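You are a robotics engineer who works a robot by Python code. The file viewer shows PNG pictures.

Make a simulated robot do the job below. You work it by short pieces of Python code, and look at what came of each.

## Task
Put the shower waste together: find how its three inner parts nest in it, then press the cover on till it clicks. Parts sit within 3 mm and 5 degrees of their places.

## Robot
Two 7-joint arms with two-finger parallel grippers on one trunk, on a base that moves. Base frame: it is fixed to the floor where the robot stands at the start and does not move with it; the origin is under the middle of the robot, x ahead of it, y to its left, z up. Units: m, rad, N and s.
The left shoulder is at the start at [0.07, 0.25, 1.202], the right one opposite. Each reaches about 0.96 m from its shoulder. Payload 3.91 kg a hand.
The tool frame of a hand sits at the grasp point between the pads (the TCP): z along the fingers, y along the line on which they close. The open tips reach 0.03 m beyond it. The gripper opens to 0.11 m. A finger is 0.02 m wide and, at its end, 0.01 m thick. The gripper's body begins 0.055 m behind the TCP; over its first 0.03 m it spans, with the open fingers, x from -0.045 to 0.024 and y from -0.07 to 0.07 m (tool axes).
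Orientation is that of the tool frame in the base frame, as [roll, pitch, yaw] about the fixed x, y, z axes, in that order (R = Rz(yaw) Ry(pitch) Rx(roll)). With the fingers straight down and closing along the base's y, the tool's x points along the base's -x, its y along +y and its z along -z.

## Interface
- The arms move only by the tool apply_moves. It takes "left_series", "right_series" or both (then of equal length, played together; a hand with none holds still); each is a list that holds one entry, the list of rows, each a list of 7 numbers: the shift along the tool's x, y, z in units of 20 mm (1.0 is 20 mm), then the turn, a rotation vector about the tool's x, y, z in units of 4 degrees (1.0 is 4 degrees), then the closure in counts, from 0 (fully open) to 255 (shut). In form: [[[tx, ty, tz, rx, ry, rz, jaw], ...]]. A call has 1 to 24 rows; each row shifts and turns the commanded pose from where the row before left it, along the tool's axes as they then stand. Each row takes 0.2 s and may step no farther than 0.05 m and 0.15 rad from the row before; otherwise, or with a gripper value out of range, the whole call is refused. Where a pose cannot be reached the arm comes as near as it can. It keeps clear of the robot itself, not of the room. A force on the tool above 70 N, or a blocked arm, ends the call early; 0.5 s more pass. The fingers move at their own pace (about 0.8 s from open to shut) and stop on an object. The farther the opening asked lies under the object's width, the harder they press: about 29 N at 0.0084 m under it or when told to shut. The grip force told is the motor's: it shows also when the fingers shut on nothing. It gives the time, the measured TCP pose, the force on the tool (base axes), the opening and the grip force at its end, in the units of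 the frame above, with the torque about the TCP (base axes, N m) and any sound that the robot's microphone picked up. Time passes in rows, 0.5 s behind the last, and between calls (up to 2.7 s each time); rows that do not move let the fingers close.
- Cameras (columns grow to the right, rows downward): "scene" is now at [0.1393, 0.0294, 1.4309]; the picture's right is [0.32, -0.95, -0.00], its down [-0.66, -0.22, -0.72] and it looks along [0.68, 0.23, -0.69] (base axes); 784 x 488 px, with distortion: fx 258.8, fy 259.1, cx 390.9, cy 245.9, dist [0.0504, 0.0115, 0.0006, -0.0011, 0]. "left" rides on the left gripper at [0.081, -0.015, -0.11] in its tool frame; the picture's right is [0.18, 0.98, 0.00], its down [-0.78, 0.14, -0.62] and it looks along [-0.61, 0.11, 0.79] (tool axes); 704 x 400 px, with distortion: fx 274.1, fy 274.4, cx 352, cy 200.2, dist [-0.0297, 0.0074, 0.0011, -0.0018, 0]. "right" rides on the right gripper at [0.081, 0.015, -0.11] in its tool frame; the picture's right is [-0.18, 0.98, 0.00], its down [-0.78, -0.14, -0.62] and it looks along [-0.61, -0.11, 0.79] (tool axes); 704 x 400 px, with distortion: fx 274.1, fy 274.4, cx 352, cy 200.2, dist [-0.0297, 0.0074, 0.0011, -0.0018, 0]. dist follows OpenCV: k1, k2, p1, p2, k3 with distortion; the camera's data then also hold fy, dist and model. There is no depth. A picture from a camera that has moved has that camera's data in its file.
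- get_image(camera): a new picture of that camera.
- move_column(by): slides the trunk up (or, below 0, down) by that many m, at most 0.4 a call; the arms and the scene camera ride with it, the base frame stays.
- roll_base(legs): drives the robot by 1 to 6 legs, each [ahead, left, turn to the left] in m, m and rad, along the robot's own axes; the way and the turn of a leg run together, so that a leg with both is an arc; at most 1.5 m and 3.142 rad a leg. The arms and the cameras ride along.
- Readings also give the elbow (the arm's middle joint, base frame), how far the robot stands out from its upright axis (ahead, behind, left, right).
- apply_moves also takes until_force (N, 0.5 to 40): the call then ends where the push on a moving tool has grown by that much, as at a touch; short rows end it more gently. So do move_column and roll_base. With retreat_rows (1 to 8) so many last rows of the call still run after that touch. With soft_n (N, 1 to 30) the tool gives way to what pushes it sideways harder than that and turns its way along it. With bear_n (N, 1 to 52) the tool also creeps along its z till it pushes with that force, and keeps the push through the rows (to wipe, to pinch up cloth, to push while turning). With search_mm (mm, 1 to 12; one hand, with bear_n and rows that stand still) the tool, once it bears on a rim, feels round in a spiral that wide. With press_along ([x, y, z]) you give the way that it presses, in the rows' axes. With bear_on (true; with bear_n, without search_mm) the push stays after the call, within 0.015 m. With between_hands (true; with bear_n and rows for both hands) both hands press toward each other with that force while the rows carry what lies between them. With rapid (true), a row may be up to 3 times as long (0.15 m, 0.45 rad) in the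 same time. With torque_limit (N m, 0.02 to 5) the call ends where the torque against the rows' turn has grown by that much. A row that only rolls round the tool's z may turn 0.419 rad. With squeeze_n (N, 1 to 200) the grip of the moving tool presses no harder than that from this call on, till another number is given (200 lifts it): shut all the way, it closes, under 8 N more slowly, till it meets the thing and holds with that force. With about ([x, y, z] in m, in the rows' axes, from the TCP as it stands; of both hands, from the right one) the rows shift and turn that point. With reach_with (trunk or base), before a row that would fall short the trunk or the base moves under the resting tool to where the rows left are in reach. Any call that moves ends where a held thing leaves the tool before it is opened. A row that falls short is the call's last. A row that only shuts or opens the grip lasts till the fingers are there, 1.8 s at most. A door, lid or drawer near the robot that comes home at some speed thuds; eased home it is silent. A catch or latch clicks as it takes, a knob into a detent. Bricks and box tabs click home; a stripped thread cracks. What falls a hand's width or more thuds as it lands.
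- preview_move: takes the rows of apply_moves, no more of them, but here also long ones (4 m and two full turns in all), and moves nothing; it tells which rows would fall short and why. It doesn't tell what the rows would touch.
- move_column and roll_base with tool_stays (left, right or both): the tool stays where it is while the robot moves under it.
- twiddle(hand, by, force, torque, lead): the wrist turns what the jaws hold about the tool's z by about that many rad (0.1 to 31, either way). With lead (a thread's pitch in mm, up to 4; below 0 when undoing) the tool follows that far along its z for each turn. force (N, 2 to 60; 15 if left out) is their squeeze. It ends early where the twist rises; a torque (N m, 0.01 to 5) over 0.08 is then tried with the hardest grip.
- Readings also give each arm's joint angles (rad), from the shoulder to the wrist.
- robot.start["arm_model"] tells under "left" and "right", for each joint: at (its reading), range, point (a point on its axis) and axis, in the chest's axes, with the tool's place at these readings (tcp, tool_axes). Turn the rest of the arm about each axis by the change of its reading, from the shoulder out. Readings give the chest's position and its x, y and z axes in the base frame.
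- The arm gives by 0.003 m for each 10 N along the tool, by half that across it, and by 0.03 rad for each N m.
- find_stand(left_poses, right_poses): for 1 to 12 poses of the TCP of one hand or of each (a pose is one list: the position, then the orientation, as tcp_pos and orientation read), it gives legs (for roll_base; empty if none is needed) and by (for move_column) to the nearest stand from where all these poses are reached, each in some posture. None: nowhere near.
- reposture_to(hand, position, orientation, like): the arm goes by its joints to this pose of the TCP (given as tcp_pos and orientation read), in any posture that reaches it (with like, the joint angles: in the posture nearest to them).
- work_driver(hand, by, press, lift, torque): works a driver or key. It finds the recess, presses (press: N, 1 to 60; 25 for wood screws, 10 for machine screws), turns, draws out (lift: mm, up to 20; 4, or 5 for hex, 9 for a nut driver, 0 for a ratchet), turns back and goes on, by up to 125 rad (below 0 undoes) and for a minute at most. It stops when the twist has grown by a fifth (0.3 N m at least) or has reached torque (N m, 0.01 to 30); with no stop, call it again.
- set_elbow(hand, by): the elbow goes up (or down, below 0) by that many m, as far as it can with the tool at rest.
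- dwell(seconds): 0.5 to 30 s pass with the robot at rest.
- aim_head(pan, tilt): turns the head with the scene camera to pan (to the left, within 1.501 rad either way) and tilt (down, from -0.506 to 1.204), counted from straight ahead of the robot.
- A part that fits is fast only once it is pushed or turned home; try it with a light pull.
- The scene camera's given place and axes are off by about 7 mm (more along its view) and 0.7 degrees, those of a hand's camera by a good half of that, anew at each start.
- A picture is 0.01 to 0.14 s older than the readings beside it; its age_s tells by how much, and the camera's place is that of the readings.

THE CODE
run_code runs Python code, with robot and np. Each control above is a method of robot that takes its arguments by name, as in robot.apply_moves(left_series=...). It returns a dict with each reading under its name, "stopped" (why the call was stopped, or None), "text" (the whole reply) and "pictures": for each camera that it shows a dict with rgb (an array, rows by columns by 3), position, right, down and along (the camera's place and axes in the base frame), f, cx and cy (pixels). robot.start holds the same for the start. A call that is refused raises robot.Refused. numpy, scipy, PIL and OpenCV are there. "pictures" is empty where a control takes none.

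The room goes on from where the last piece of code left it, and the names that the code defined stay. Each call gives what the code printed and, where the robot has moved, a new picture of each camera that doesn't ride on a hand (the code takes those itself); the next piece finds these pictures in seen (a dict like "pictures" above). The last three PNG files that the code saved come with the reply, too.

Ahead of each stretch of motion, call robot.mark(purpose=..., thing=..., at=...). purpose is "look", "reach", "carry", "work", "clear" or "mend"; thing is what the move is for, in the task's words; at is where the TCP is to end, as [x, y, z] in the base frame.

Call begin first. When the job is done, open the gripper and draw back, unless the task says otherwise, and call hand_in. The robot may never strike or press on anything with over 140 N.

Request:
begin()

```text
The code runs in /workdir/runs/start0.
clock: 0.0
left_tcp_pos: [0.5633, 0.3923, 1.1688]
left_orientation: [-3.139, -0.001, 3.141]
left_wrist_force: [-0.7, 0.5, -0.1]
left_moment: [-0.02, 0.02, -0.02]
left_gripper_width: 0.11
left_finger_force: 0.0
left_joint angles: [1.536, 1.044, -1.096, 1.723, 1.621, -2.011, 0.686]
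left_elbow: [0.2884, 0.5877, 1.2043]
right_tcp_pos: [0.4997, -0.044, 1.219]
right_orientation: [-3.139, -0.001, -3.141]
right_wrist_force: [0.3, 0.0, 0.0]
right_moment: [0.02, -0.01, 0.0]
right_gripper_width: 0.11
right_finger_force: 0.0
right_joint angles: [1.988, 0.436, -1.517, 1.784, -1.152, 1.709, -1.756]
right_elbow: [0.4088, -0.3982, 1.3508]
trunk travel left (down, up): [-0.637, 0.303]
robot x, y, heading: [0.003, -0.0022, 0.003]
stands out: [0.621, 0.29, 0.67, 0.465]
chest position: [0.0049, 0.0004, 1.2014]
chest axes: [[1.0, 0.0, -0.0039], [0.0, 1.0, -0.0011], [0.0039, 0.0011, 1.0]]
head pan, tilt: [0.321, 0.763]
at 0 s; pictures: scene
```

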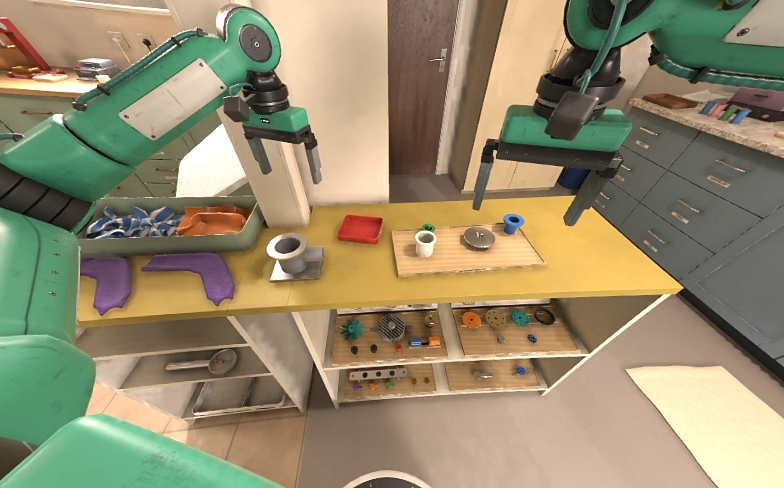

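```python
from PIL import Image
import cv2, json
print(robot.start.keys())
P={}
for c in ['scene','left','right']:
    r=robot.get_image(camera=c)
    p=r['pictures'][c]; P[c]=p
    print(c,{k:v for k,v in p.items() if k!='rgb'})
im=Image.fromarray(P['scene']['rgb']).crop((250,180,570,310)).resize((1600,650),Image.LANCZOS); im.save('s.png')
Image.fromarray(P['left']['rgb']).resize((1408,800),Image.LANCZOS).save('l.png')
Image.fromarray(P['right']['rgb']).resize((1408,800),Image.LANCZOS).save('r.png')
print(robot.start['arm_model'])
```

```text
dict_keys(['stopped', 'text', 'clock', 'left_tcp_pos', 'left_orientation', 'left_wrist_force', 'left_moment', 'left_gripper_width', 'left_finger_force', 'left_joint angles', 'left_elbow', 'right_tcp_pos', 'right_orientation', 'right_wrist_force', 'right_moment', 'right_gripper_width', 'right_finger_force', 'right_joint angles', 'right_elbow', 'trunk travel left (down, up)', 'robot x, y, heading', 'stands out', 'chest position', 'chest axes', 'head pan, tilt', 'pictures', 'arm_model'])
scene {'position': array([0.1393, 0.0294, 1.4309]), 'right': array([ 3.150e-01, -9.491e-01, -1.000e-04]), 'down': array([-0.6581, -0.2183, -0.7206]), 'along': array([ 0.6839,  0.2271, -0.6933]), 'f': 258.8, 'cx': 390.9, 'cy': 245.9, 'fy': 259.1, 'dist': array([ 0.0504,  0.0115,  0.0006, -0.0011,  0.    ]), 'model': 'radial', 'age_s': 0.039}
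left {'position': array([0.4819, 0.3783, 1.2795]), 'right': array([-0.1786,  0.9839, -0.002 ]), 'down': array([0.7759, 0.1422, 0.6146]), 'along': array([ 0.6049,  0.1082, -0.7889]), 'f': 274.1, 'cx': 352.0, 'cy': 200.2, 'fy': 274.4, 'dist': array([-0.0297,  0.0074,  0.0011, -0.0018,  0.    ]), 'model': 'radial', 'age_s': 0.049}
right {'position': array([ 0.4183, -0.0287,  1.3316]), 'right': array([ 1.804e-01,  9.836e-01, -4.000e-04]), 'down': array([ 0.7755, -0.142 ,  0.6152]), 'along': array([ 0.605 , -0.1112, -0.7884]), 'f': 274.1, 'cx': 352.0, 'cy': 200.2, 'fy': 274.4, 'dist': array([-0.0297,  0.0074,  0.0011, -0.0018,  0.    ]), 'model': 'radial', 'age_s': 0.026}
{'left': {'at': [1.53572, 1.04336, -1.09537, 1.72212, 1.62141, -2.01132, 0.68574], 'range': [[-1.15192, 2.96706], [-0.40143, 2.56563], [-2.56563, 2.56563], [0.03491, 2.51327], [-2.86234, 2.86234], [-2.00713, 2.00713], [-3.00197, 3.00197]], 'point': [[0.0653, 0.173, 0.0008], [0.0653, 0.2486, 0.0009], [0.1257, 0.3523, -0.0009], [0.2822, 0.5853, 0.0036], [0.3771, 0.5332, 0.0556], [0.5526, 0.389, 0.1638], [0.5529, 0.3891, 0.1088]], 'axis': [[0.0, -1.0, -0.0011], [0.0313, -0.0011, 0.9995], [-0.503, -0.8641, 0.0148], [0.3676, -0.2293, -0.9013], [-0.6974, 0.5731, -0.4303], [-0.633, -0.7741, -0.0051], [-0.0065, -0.0012, 1.0]], 'slides': [False, False, False, False, False, False, False], 'tcp': [0.5538, 0.3893, -0.0261], 'tool_axes': [[-1.0, -0.0003, -0.0065], [-0.0004, 1.0, 0.0012], [0.0065, 0.0012, -1.0]]}, 'right': {'at': [1.98741, 0.4372, -1.51617, 1.78303, -1.15244, 1.70938, -1.7558], 'range': [[-1.15192, 2.96706], [-0.40143, 2.56563], [-2.56563, 2.56563], [0.03491, 2.51327], [-2.86234, 2.86234], [-2.00713, 2.00713], [-3.00197, 3.00197]], 'point': [[0.0653, -0.1758, 0.0004], [0.0653, -0.2514, 0.0003], [0.1646, -0.3022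, 0.0446], [0.4035, -0.4028, 0.1525], [0.4426, -0.292, 0.1773], [0.4883, -0.0471, 0.2126], [0.4886, -0.0471, 0.1577]], 'axis': [[0.0, -1.0, -0.0011], [0.4081, 0.001, -0.9129], [0.8271, -0.4238, 0.3693], [-0.4286, -0.0504, 0.9021], [0.1813, 0.9733, 0.1406], [-0.9829, 0.1841, -0.0064], [0.0068, 0.0012, -1.0]], 'slides': [False, False, False, False, False, False, False], 'tcp': [0.4895, -0.0469, 0.0227], 'tool_axes': [[-1.0, 0.0002, -0.0068], [0.0002, 1.0, 0.0012], [0.0068, 0.0012, -1.0]]}}
at 0 s; pictures: s.png, l.png, r.png
```

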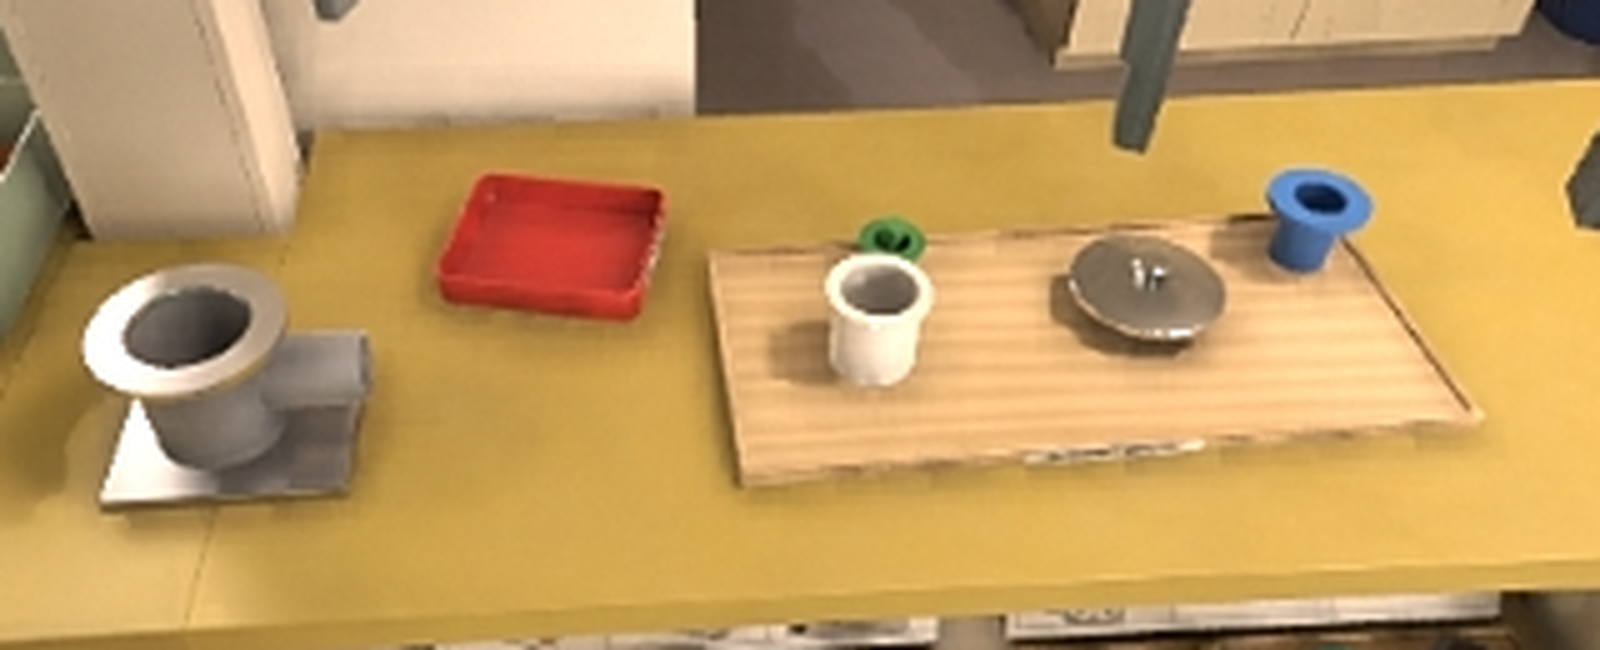

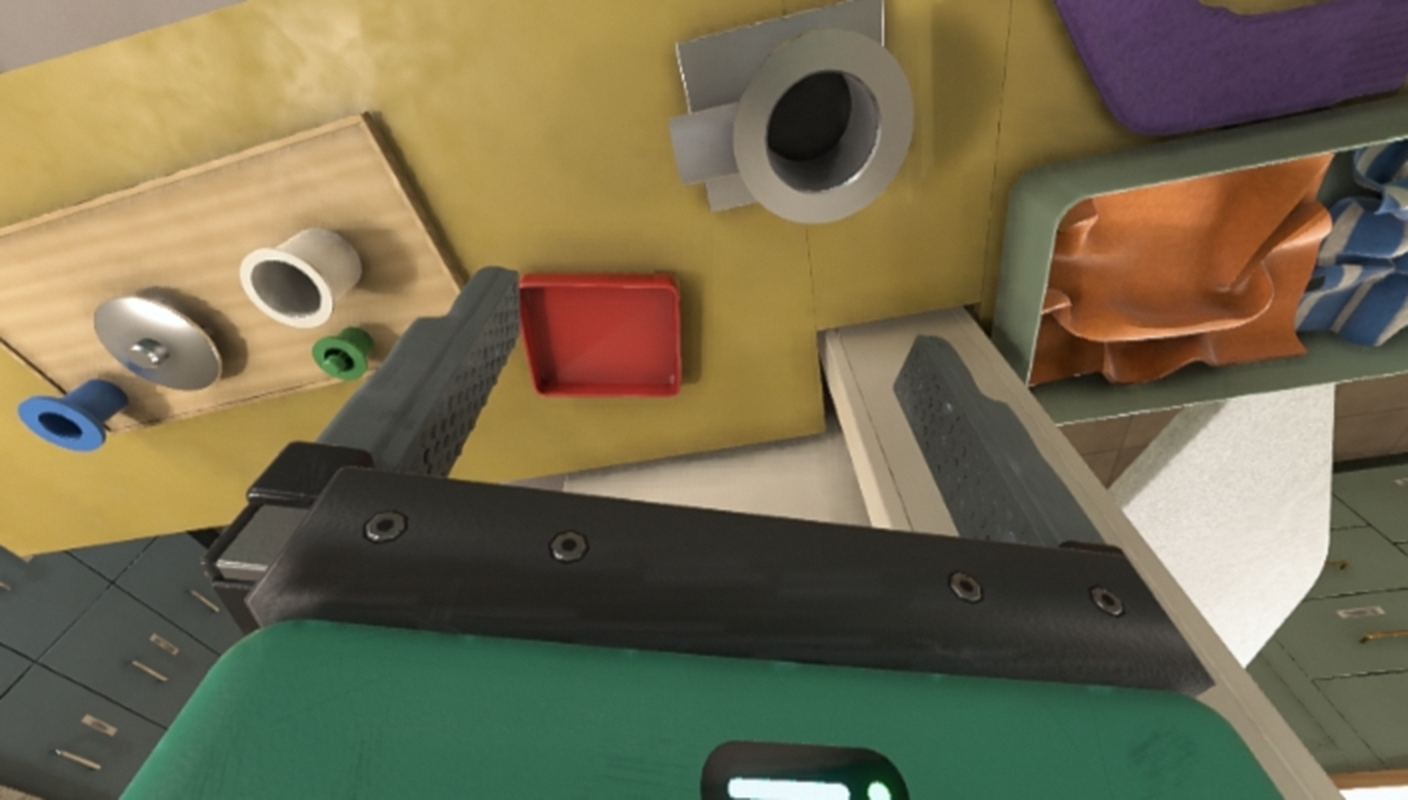

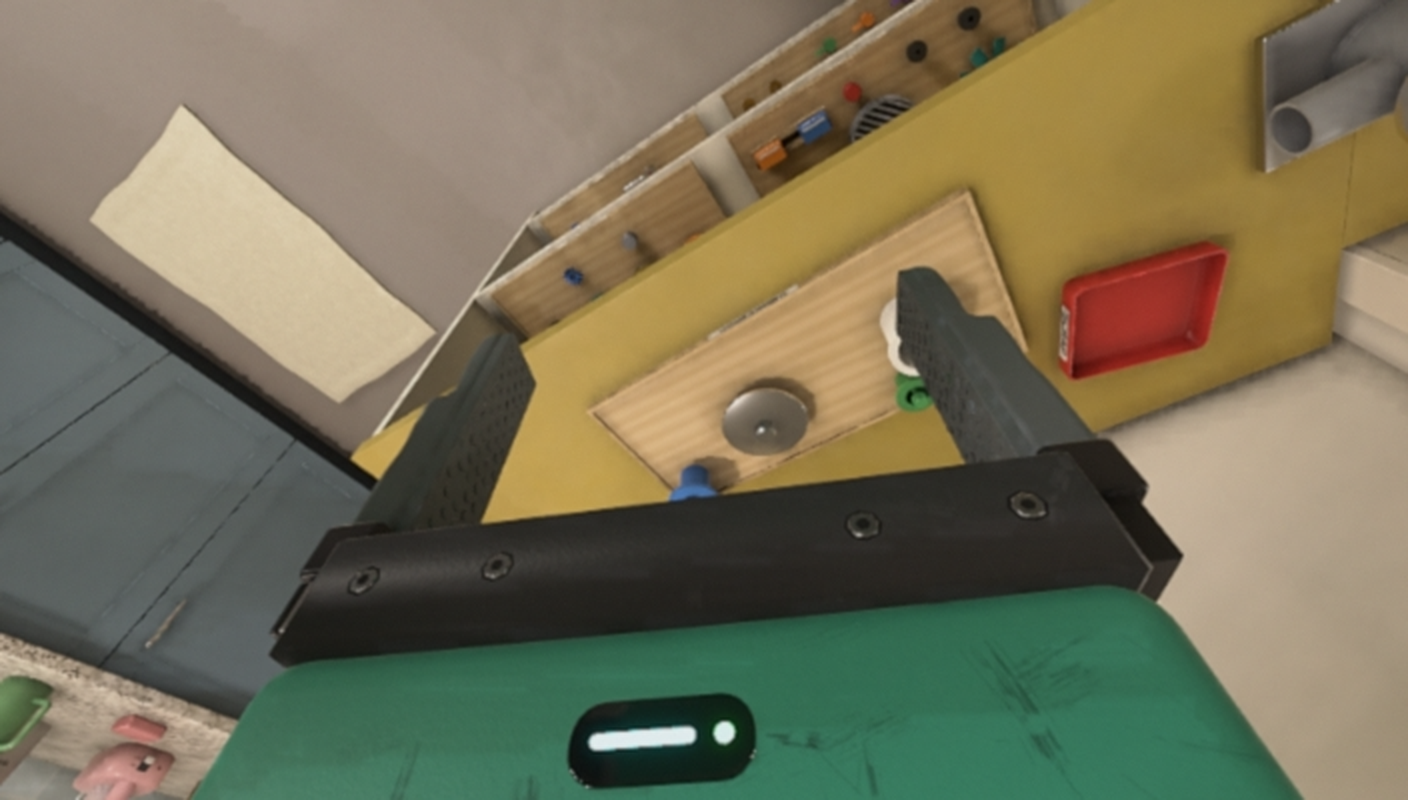

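```python
from scipy.spatial.transform import Rotation as Rot
from scipy.optimize import least_squares
from PIL import ImageDraw
def K(p): return np.array([[p['f'],0,p['cx']],[0,p['fy'],p['cy']],[0,0,1.]])
def Rc(p): return np.array([p['right'],p['down'],p['along']])
def ray(p,uv):
    uv=np.array(uv,float).reshape(-1,1,2)
    n=cv2.undistortPoints(uv,K(p),np.array(p['dist'])).reshape(-1,2)
    d=np.c_[n,np.ones(len(n))]@Rc(p)
    return d/np.linalg.norm(d,axis=1)[:,None]
def proj(p,X):
    X=np.array(X,float).reshape(-1,3)
    c=(X-p['position'])@Rc(p).T
    uv,_=cv2.projectPoints(c,np.zeros(3),np.zeros(3),K(p),np.array(p['dist']))
    return uv.reshape(-1,2)
def onz(p,uv,z):
    d=ray(p,uv); t=(z-p['position'][2])/d[:,2]
    return p['position']+d*t[:,None]
def tri(obs):
    A=np.zeros((3,3));b=np.zeros(3)
    for p,uv in obs:
        d=ray(p,uv)[0];M=np.eye(3)-np.outer(d,d);A+=M;b+=M@p['position']
    X=np.linalg.solve(A,b)
    return X,[np.round(proj(p,X)[0]-uv,1) for p,uv in obs]
def crop(p,box,s,name=None,grid=10,pts=None):
    x0,y0,x1,y1=box
    im=Image.fromarray(p['rgb']).crop(box).resize(((x1-x0)*s,(y1-y0)*s),Image.BICUBIC)
    d=ImageDraw.Draw(im)
    if grid:
        for x in range((x0//grid+1)*grid,x1,grid):
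            X=(x-x0+.5)*s; d.line([(X,0),(X,8)],fill='cyan'); d.text((X-8,8),str(x),fill='cyan')
        for y in range((y0//grid+1)*grid,y1,grid):
            Y=(y-y0+.5)*s; d.line([(0,Y),(8,Y)],fill='cyan'); d.text((10,Y-5),str(y),fill='cyan')
    if pts is not None:
        for u,v in pts:
            X=(u-x0+.5)*s;Y=(v-y0+.5)*s; d.ellipse([X-1,Y-1,X+1,Y+1],fill='red')
    if name: im.save(name)
    return im
def avgpic(c,n=6):
    ps=[robot.get_image(camera=c)['pictures'][c] for _ in range(n)]
    p=dict(ps[-1]); p['rgb']=np.mean([q['rgb'].astype(float) for q in ps],0).round().astype(np.uint8); return p
P0={c:avgpic(c) for c in ['scene','left','right']}
crop(P0['scene'],(405,205,535,270),12,'s.png')
crop(P0['left'],(0,100,200,235),8,'l.png')
crop(P0['right'],(325,135,485,260),9,'r.png')
```

```text
at 0 s; pictures: s.png, l.png, r.png
```

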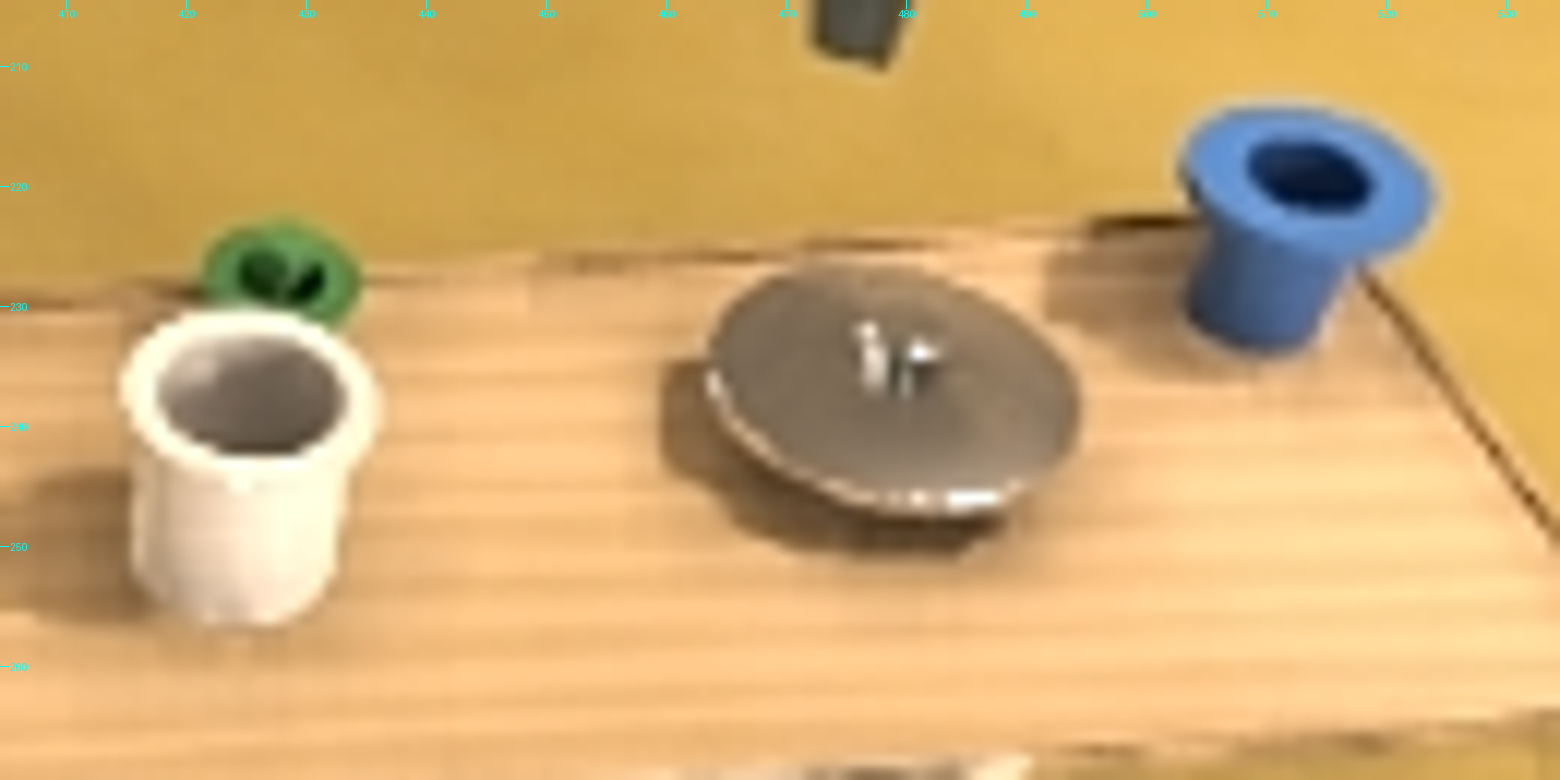

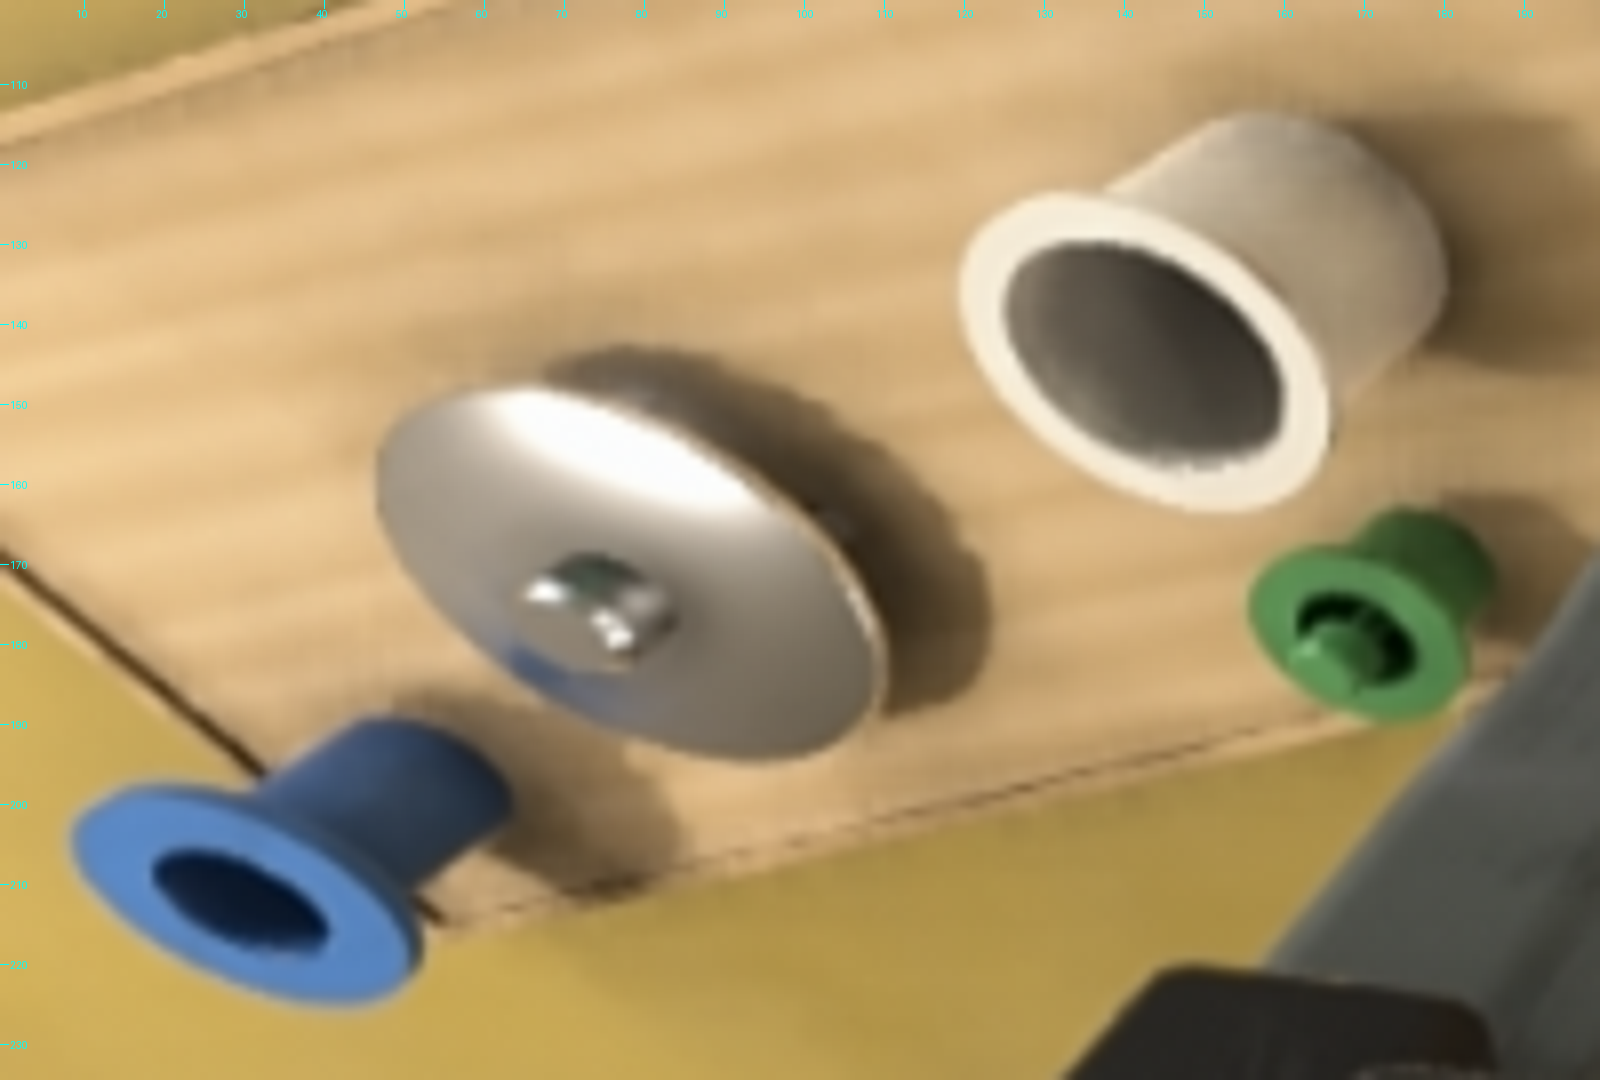

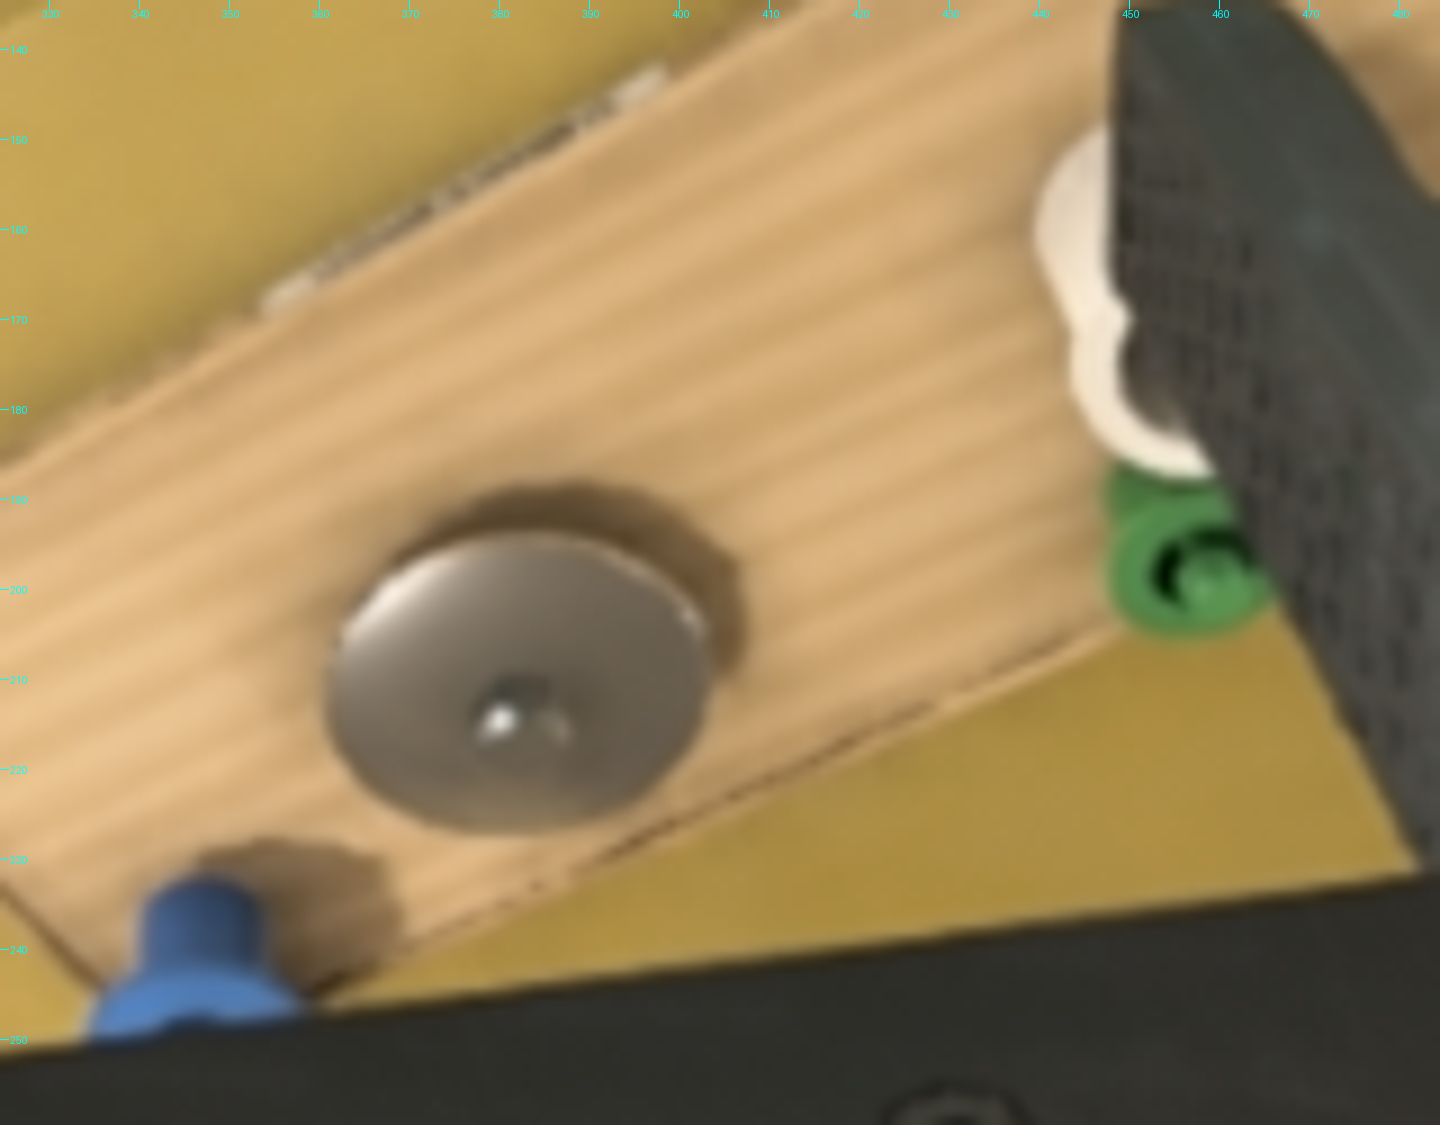

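```python
S,L,R_=P0['scene'],P0['left'],P0['right']
crop(S,(255,222,335,290),16,'s.png')
crop(L,(325,0,475,125),9,'l.png')
crop(R_,(604,0,704,100),10,'r.png')
def c2u(box,s,pts): return np.array(pts,float)/s+np.array(box[:2])-.5
sb=(405,205);lb=(0,100);rb=(325,135)
print('white',tri([(S,c2u(sb,12,(252,395))),(L,c2u(lb,8,(1145,352)))]))
print('blue',tri([(S,c2u(sb,12,(1309,177))),(L,c2u(lb,8,(241,900)))]))
print('green',tri([(S,c2u(sb,12,(282,276))),(L,c2u(lb,8,(1358,636))),(R_,c2u(rb,9,(1195,568)))]))
print('cover',tri([(S,c2u(sb,12,(894,386))),(L,c2u(lb,8,(631,573))),(R_,c2u(rb,9,(517,682)))]))
```

```text
white (array([0.70880533, 0.11120495, 0.92075618]), [array([ 0., -0.]), array([ 0. , -0.1])])
blue (array([ 0.89090806, -0.13446761,  0.9134597 ]), [array([ 0.1, -0.3]), array([ 0.3, -0.5])])
green (array([0.78575355, 0.11914125, 0.89562375]), [array([-0.3, -0. ]), array([-0. , -0.6]), array([-0.3,  0.5])])
cover (array([ 0.80092691, -0.03726176,  0.88743078]), [array([-1.3, -0.1]), array([-0.2, -1.5]), array([-1.4,  1.5])])
at 0 s; pictures: s.png, l.png, r.png
```

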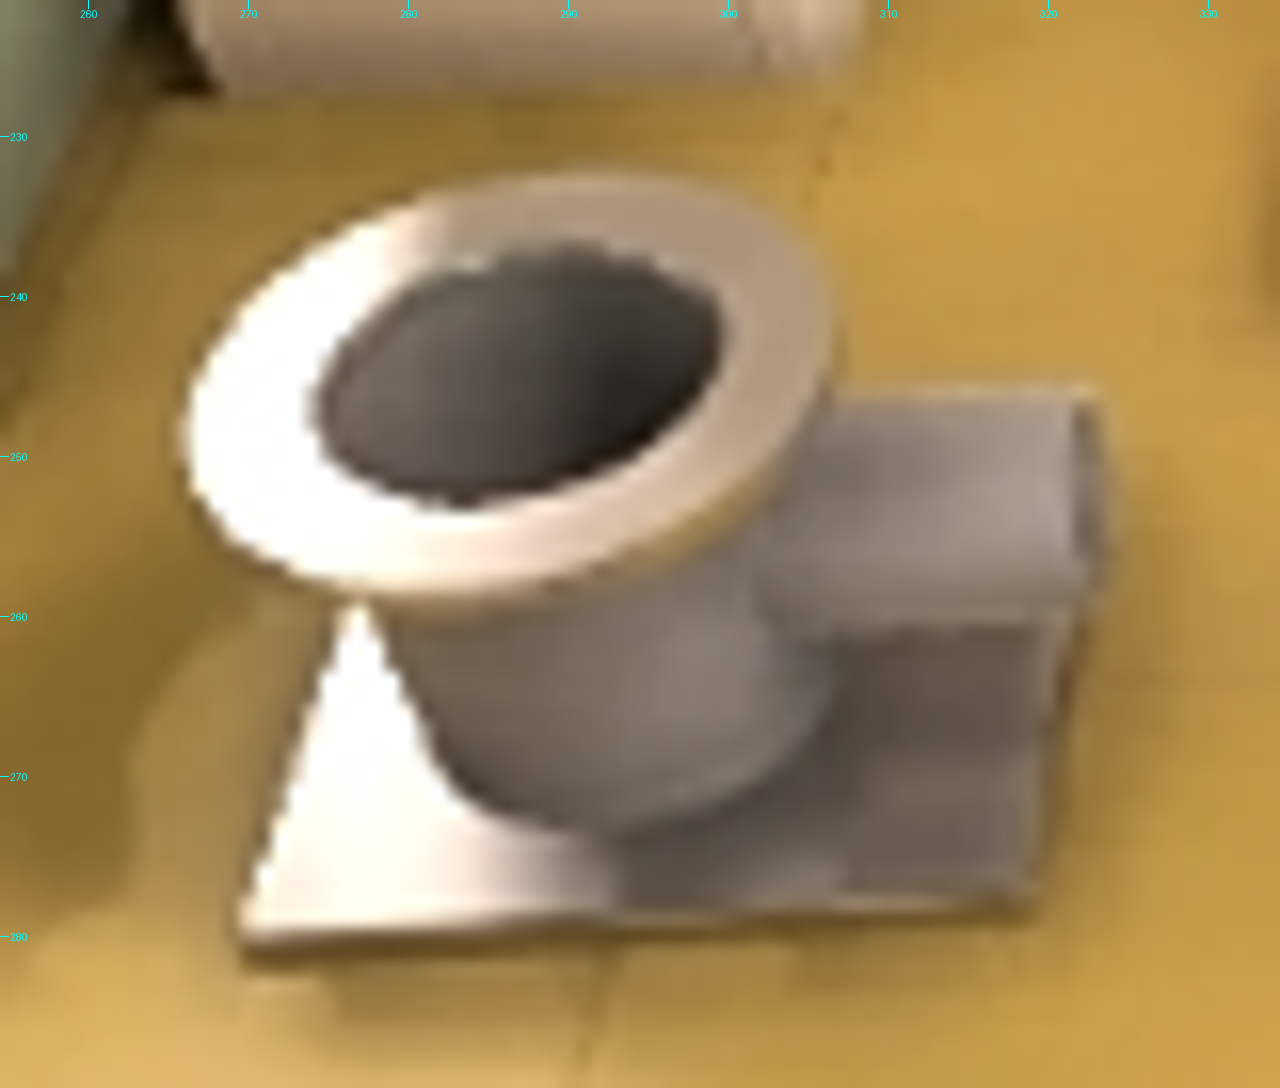

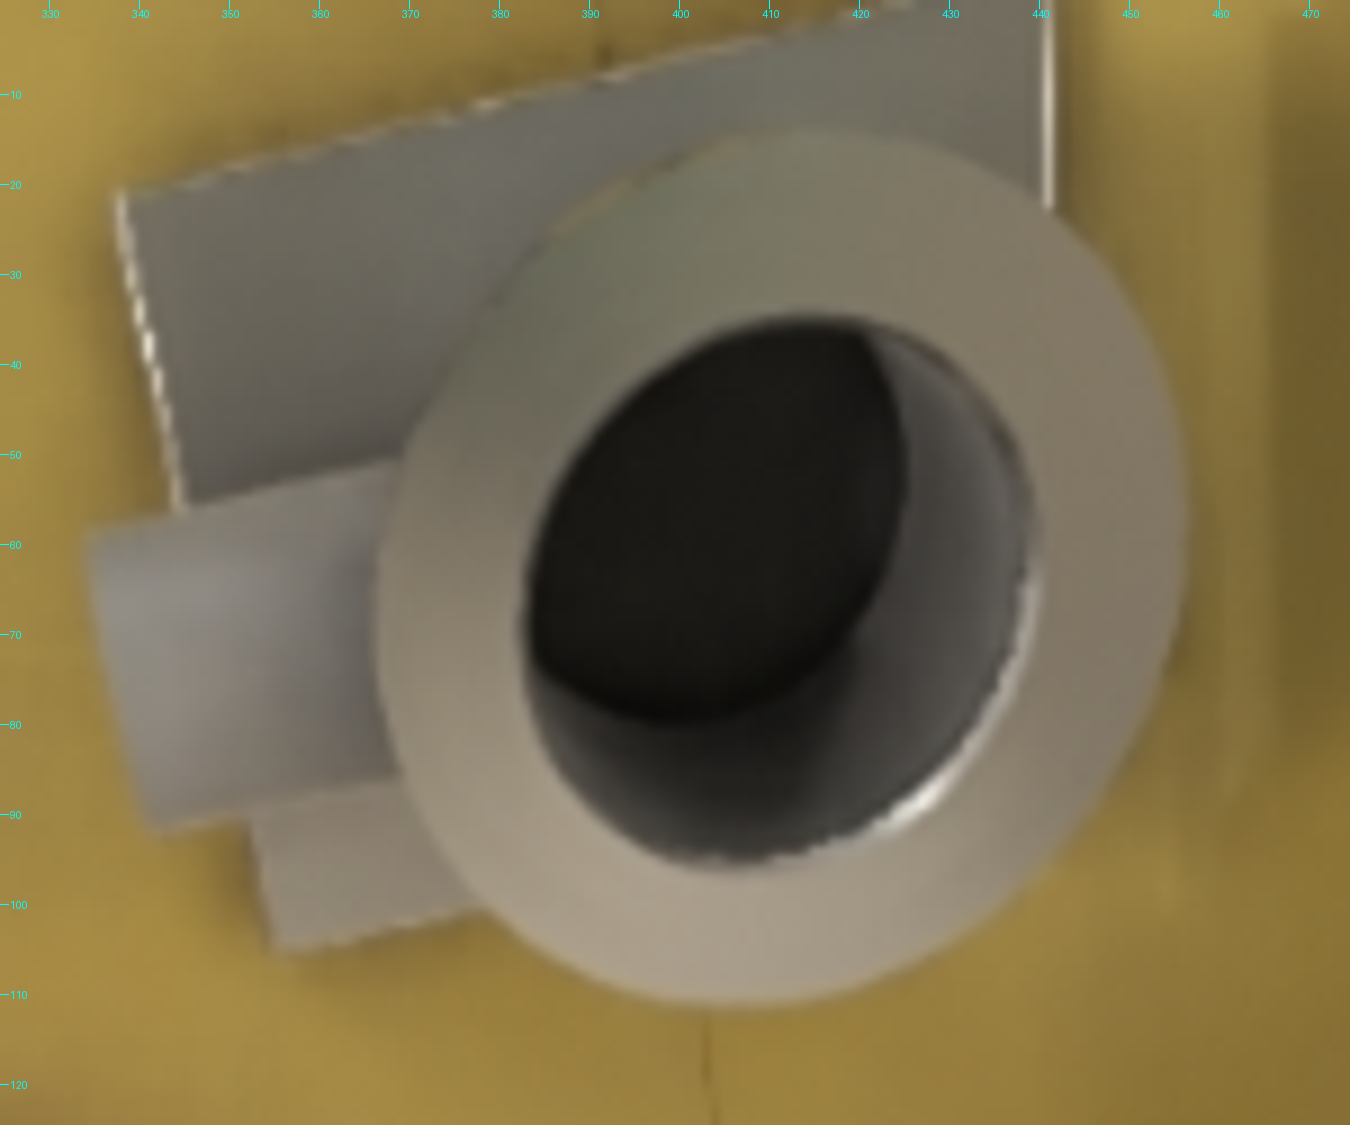

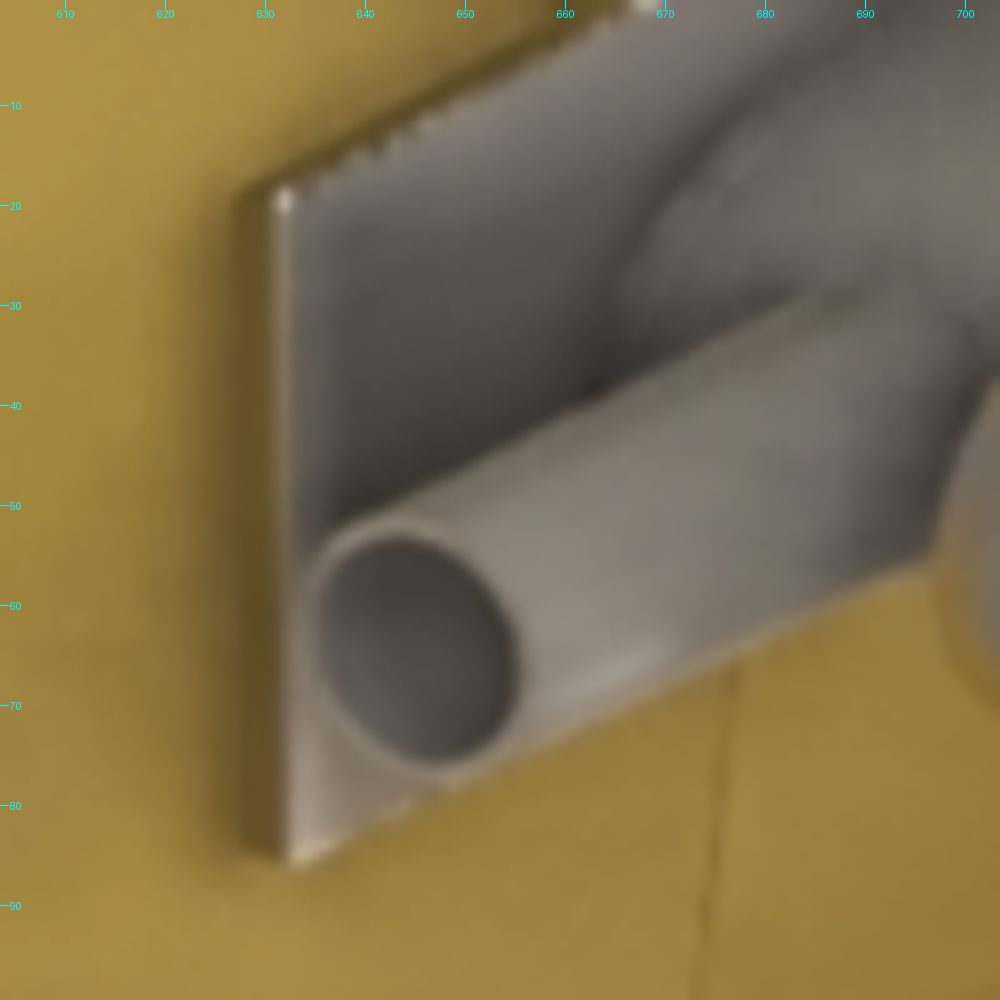

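```python
from scipy.ndimage import map_coordinates, gaussian_filter
np.set_printoptions(precision=4,suppress=True,linewidth=160)
def circ(c,r,th): return np.c_[c[0]+r*np.cos(th),c[1]+r*np.sin(th),np.full(len(th),c[2])]
def edges(p,c,r,th=None,w=2.5):
    if th is None: th=np.linspace(0,2*np.pi,72,endpoint=False)
    uv=proj(p,circ(c,r,th)); uv2=proj(p,circ(c,r,th+1e-3))
    t=uv2-uv;t/=np.linalg.norm(t,axis=1)[:,None];n=np.c_[t[:,1],-t[:,0]]
    s=np.arange(-w-.5,w+.51,.1)
    pts=uv[:,None,:]+n[:,None,:]*s[None,:,None]
    img=p['rgb'].astype(float)
    v=np.stack([map_coordinates(img[...,k],[pts[...,1],pts[...,0]],order=3,mode='nearest') for k in range(3)],-1)
    g=np.linalg.norm(v[:,10:]-v[:,:-10],axis=-1); ss=s[5:-5]
    i=g.argmax(1); ok=(i>0)&(i<len(ss)-1)&(g.max(1)>6)
    return (uv+n*ss[i][:,None])[ok]
def fitc(items,c,rs,fixz=False,w=2.5,it=3):
    # items: list of (pic, radius index, th)
    c=np.array(c,float);rs=list(rs)
    for k in range(it):
        E=[(p,j,edges(p,c,rs[j],th,w if k<it-1 else min(w,1.5))) for p,j,th in items]
        z0=c[2]
        def f(x):
            o=[]
            for p,j,e in E:
                z=z0 if fixz else x[2]
                X=onz(p,e,z); sc=p['f']/np.linalg.norm(np.array([x[0],x[1],z])-p['position'])
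                o.append((np.linalg.norm(X[:,:2]-x[:2],axis=1)-x[3+j])*sc)
            return np.concatenate(o)
        s=least_squares(f,np.r_[c,rs],loss='soft_l1',f_scale=.3,x_scale=.001)
        c=s.x[:3].copy();rs=list(s.x[3:])
        if fixz:c[2]=z0
    return c,np.array(rs),np.median(abs(s.fun)),E
b,_=tri([(S,c2u((255,222),16,(521,376))),(L,c2u((325,0),9,(778,594)))]);print(b,_)
print('plate',tri([(S,c2u((255,222),16,(1032,897))),(L,c2u((325,0),9,(120,198))),(R_,c2u((604,0),10,(284,198)))]))
print('plate2',tri([(L,c2u((325,0),9,(277,952))),(R_,c2u((604,0),10,(292,862)))]))
def both(n): return [(p,j,None) for p in (S,L) for j in range(n)]
print('body',fitc(both(2),b,[.033,.052],w=3)[:3])
print('white',fitc(both(2),[0.7088,0.1112,0.9208],[.023,.032])[:3])
print('blue',fitc(both(2),[0.8909,-0.1345,0.9135],[.016,.032])[:3])
print('green',fitc(both(2),[0.7858,0.1191,0.8956],[.012,.021])[:3])
print('cover',fitc(both(1)+[(R_,0,None)],[0.8009,-0.0373,0.8874],[.047],w=3)[:3])
```

```text
[0.537  0.4567 0.9422] [array([ 0.4, -0.1]), array([ 0.8, -0.6])]
plate (array([0.5179, 0.3666, 0.8638]), [array([ 0.2, -1. ]), array([0.6, 0.7]), array([-0.9, -2.2])])
plate2 (array([0.6198, 0.4073, 0.8679]), [array([-0.2,  0.7]), array([ 0.2, -0.7])])
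body (array([0.5389, 0.4566, 0.9424]), array([0.032 , 0.0512]), np.float64(0.5257951447404652))
white (array([0.7096, 0.1122, 0.9224]), array([0.0234, 0.0309]), np.float64(0.2084076981049667))
blue (array([ 0.8911, -0.1344,  0.9141]), array([0.0156, 0.0312]), np.float64(0.4084329751415039))
green (array([0.7881, 0.1183, 0.8946]), array([0.0115, 0.0216]), np.float64(0.23855744030064527))
cover (array([ 0.8024, -0.036 ,  0.8899]), array([0.049]), np.float64(0.5074561316167013))
at 0 s; pictures: none, as the robot has not moved
```

```python
# floor of the bore
fl=c2u((325,0),9,[(862,335),(895,400),(908,470),(895,560),(852,635),(780,698),(690,724),(600,708),(540,665)])
for z in [0.86,0.865,0.87,0.875,0.88,0.885]:
    X=onz(L,fl,z); A=np.c_[2*X[:,:2],np.ones(len(X))]; s=np.linalg.lstsq(A,(X[:,:2]**2).sum(1),rcond=None)[0]
    print(z,s[:2],np.sqrt(s[2]+s[0]**2+s[1]**2))
print(fitc([(L,0,None),(L,1,None)],[0.5389,0.4566,0.9424],[.032,.051],fixz=True)[:3])
# tray corners
def s5(u,v): return np.array([u,v])/5+np.array([250,180])-.5
def h2(u,v): return np.array([u,v])/2-.5
print('tray FL',tri([(S,s5(742,482)),(L,h2(364,113)),(R_,h2(969,190))]))
print('tray FR',tri([(S,s5(1482,412)),(R_,h2(588,411))]))
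print('tray BL',tri([(S,s5(709,254)),(R_,h2(1027,349))]))
print('counter front',onz(S,[(80,322),(290,306),(500,295),(681,288),(590,197),(390,204)],0.858))
print('pillar',onz(S,[(268,227),(308,226),(312,206)],0.858))
print('bin',onz(S,[(250,232),(256,197)],0.94))
crop(S,(455,95,645,235),7,'s.png')
crop(S,(220,90,340,195),9,'l.png')
crop(S,(320,295,600,400),5,'r.png')
```

```text
0.86 [0.5417 0.4589] 0.03217184007948418
0.865 [0.541 0.458] 0.03178838548974179
0.87 [0.5403 0.457 ] 0.03140493089999751
0.875 [0.5395 0.456 ] 0.031021476310253496
0.88 [0.5388 0.4551] 0.03063802172051022
0.885 [0.5381 0.4541] 0.030254567130767244
(array([0.5394, 0.4563, 0.9424]), array([0.032 , 0.0511]), np.float64(0.2823807154993402))
tray FL (array([0.5933, 0.1606, 0.8644]), [array([-0.5, -1.4]), array([ 0.7, -0.8]), array([-2.1, -0.9])])
tray FR (array([ 0.7503, -0.2194,  0.8872]), [array([-2.3, -0.2]), array([-2.5,  0.5])])
tray BL (array([0.7636, 0.2356, 0.8711]), [array([-0.1, -0.2]), array([-0.3, -0.2])])
counter front [[ 0.2419  0.8144  0.858 ]
 [ 0.4141  0.3916  0.858 ]
 [ 0.6179 -0.1159  0.858 ]
 [ 0.7925 -0.5433  0.858 ]
 [ 1.2003 -0.4208  0.858 ]
 [ 0.923   0.2932  0.858 ]]
pillar [[0.6608 0.6437 0.858 ]
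 [0.7084 0.5194 0.858 ]
 [0.8167 0.5678 0.858 ]]
bin [[0.5516 0.5889 0.94  ]
 [0.7052 0.691  0.94  ]]
at 0 s; pictures: s.png, l.png, r.png
```

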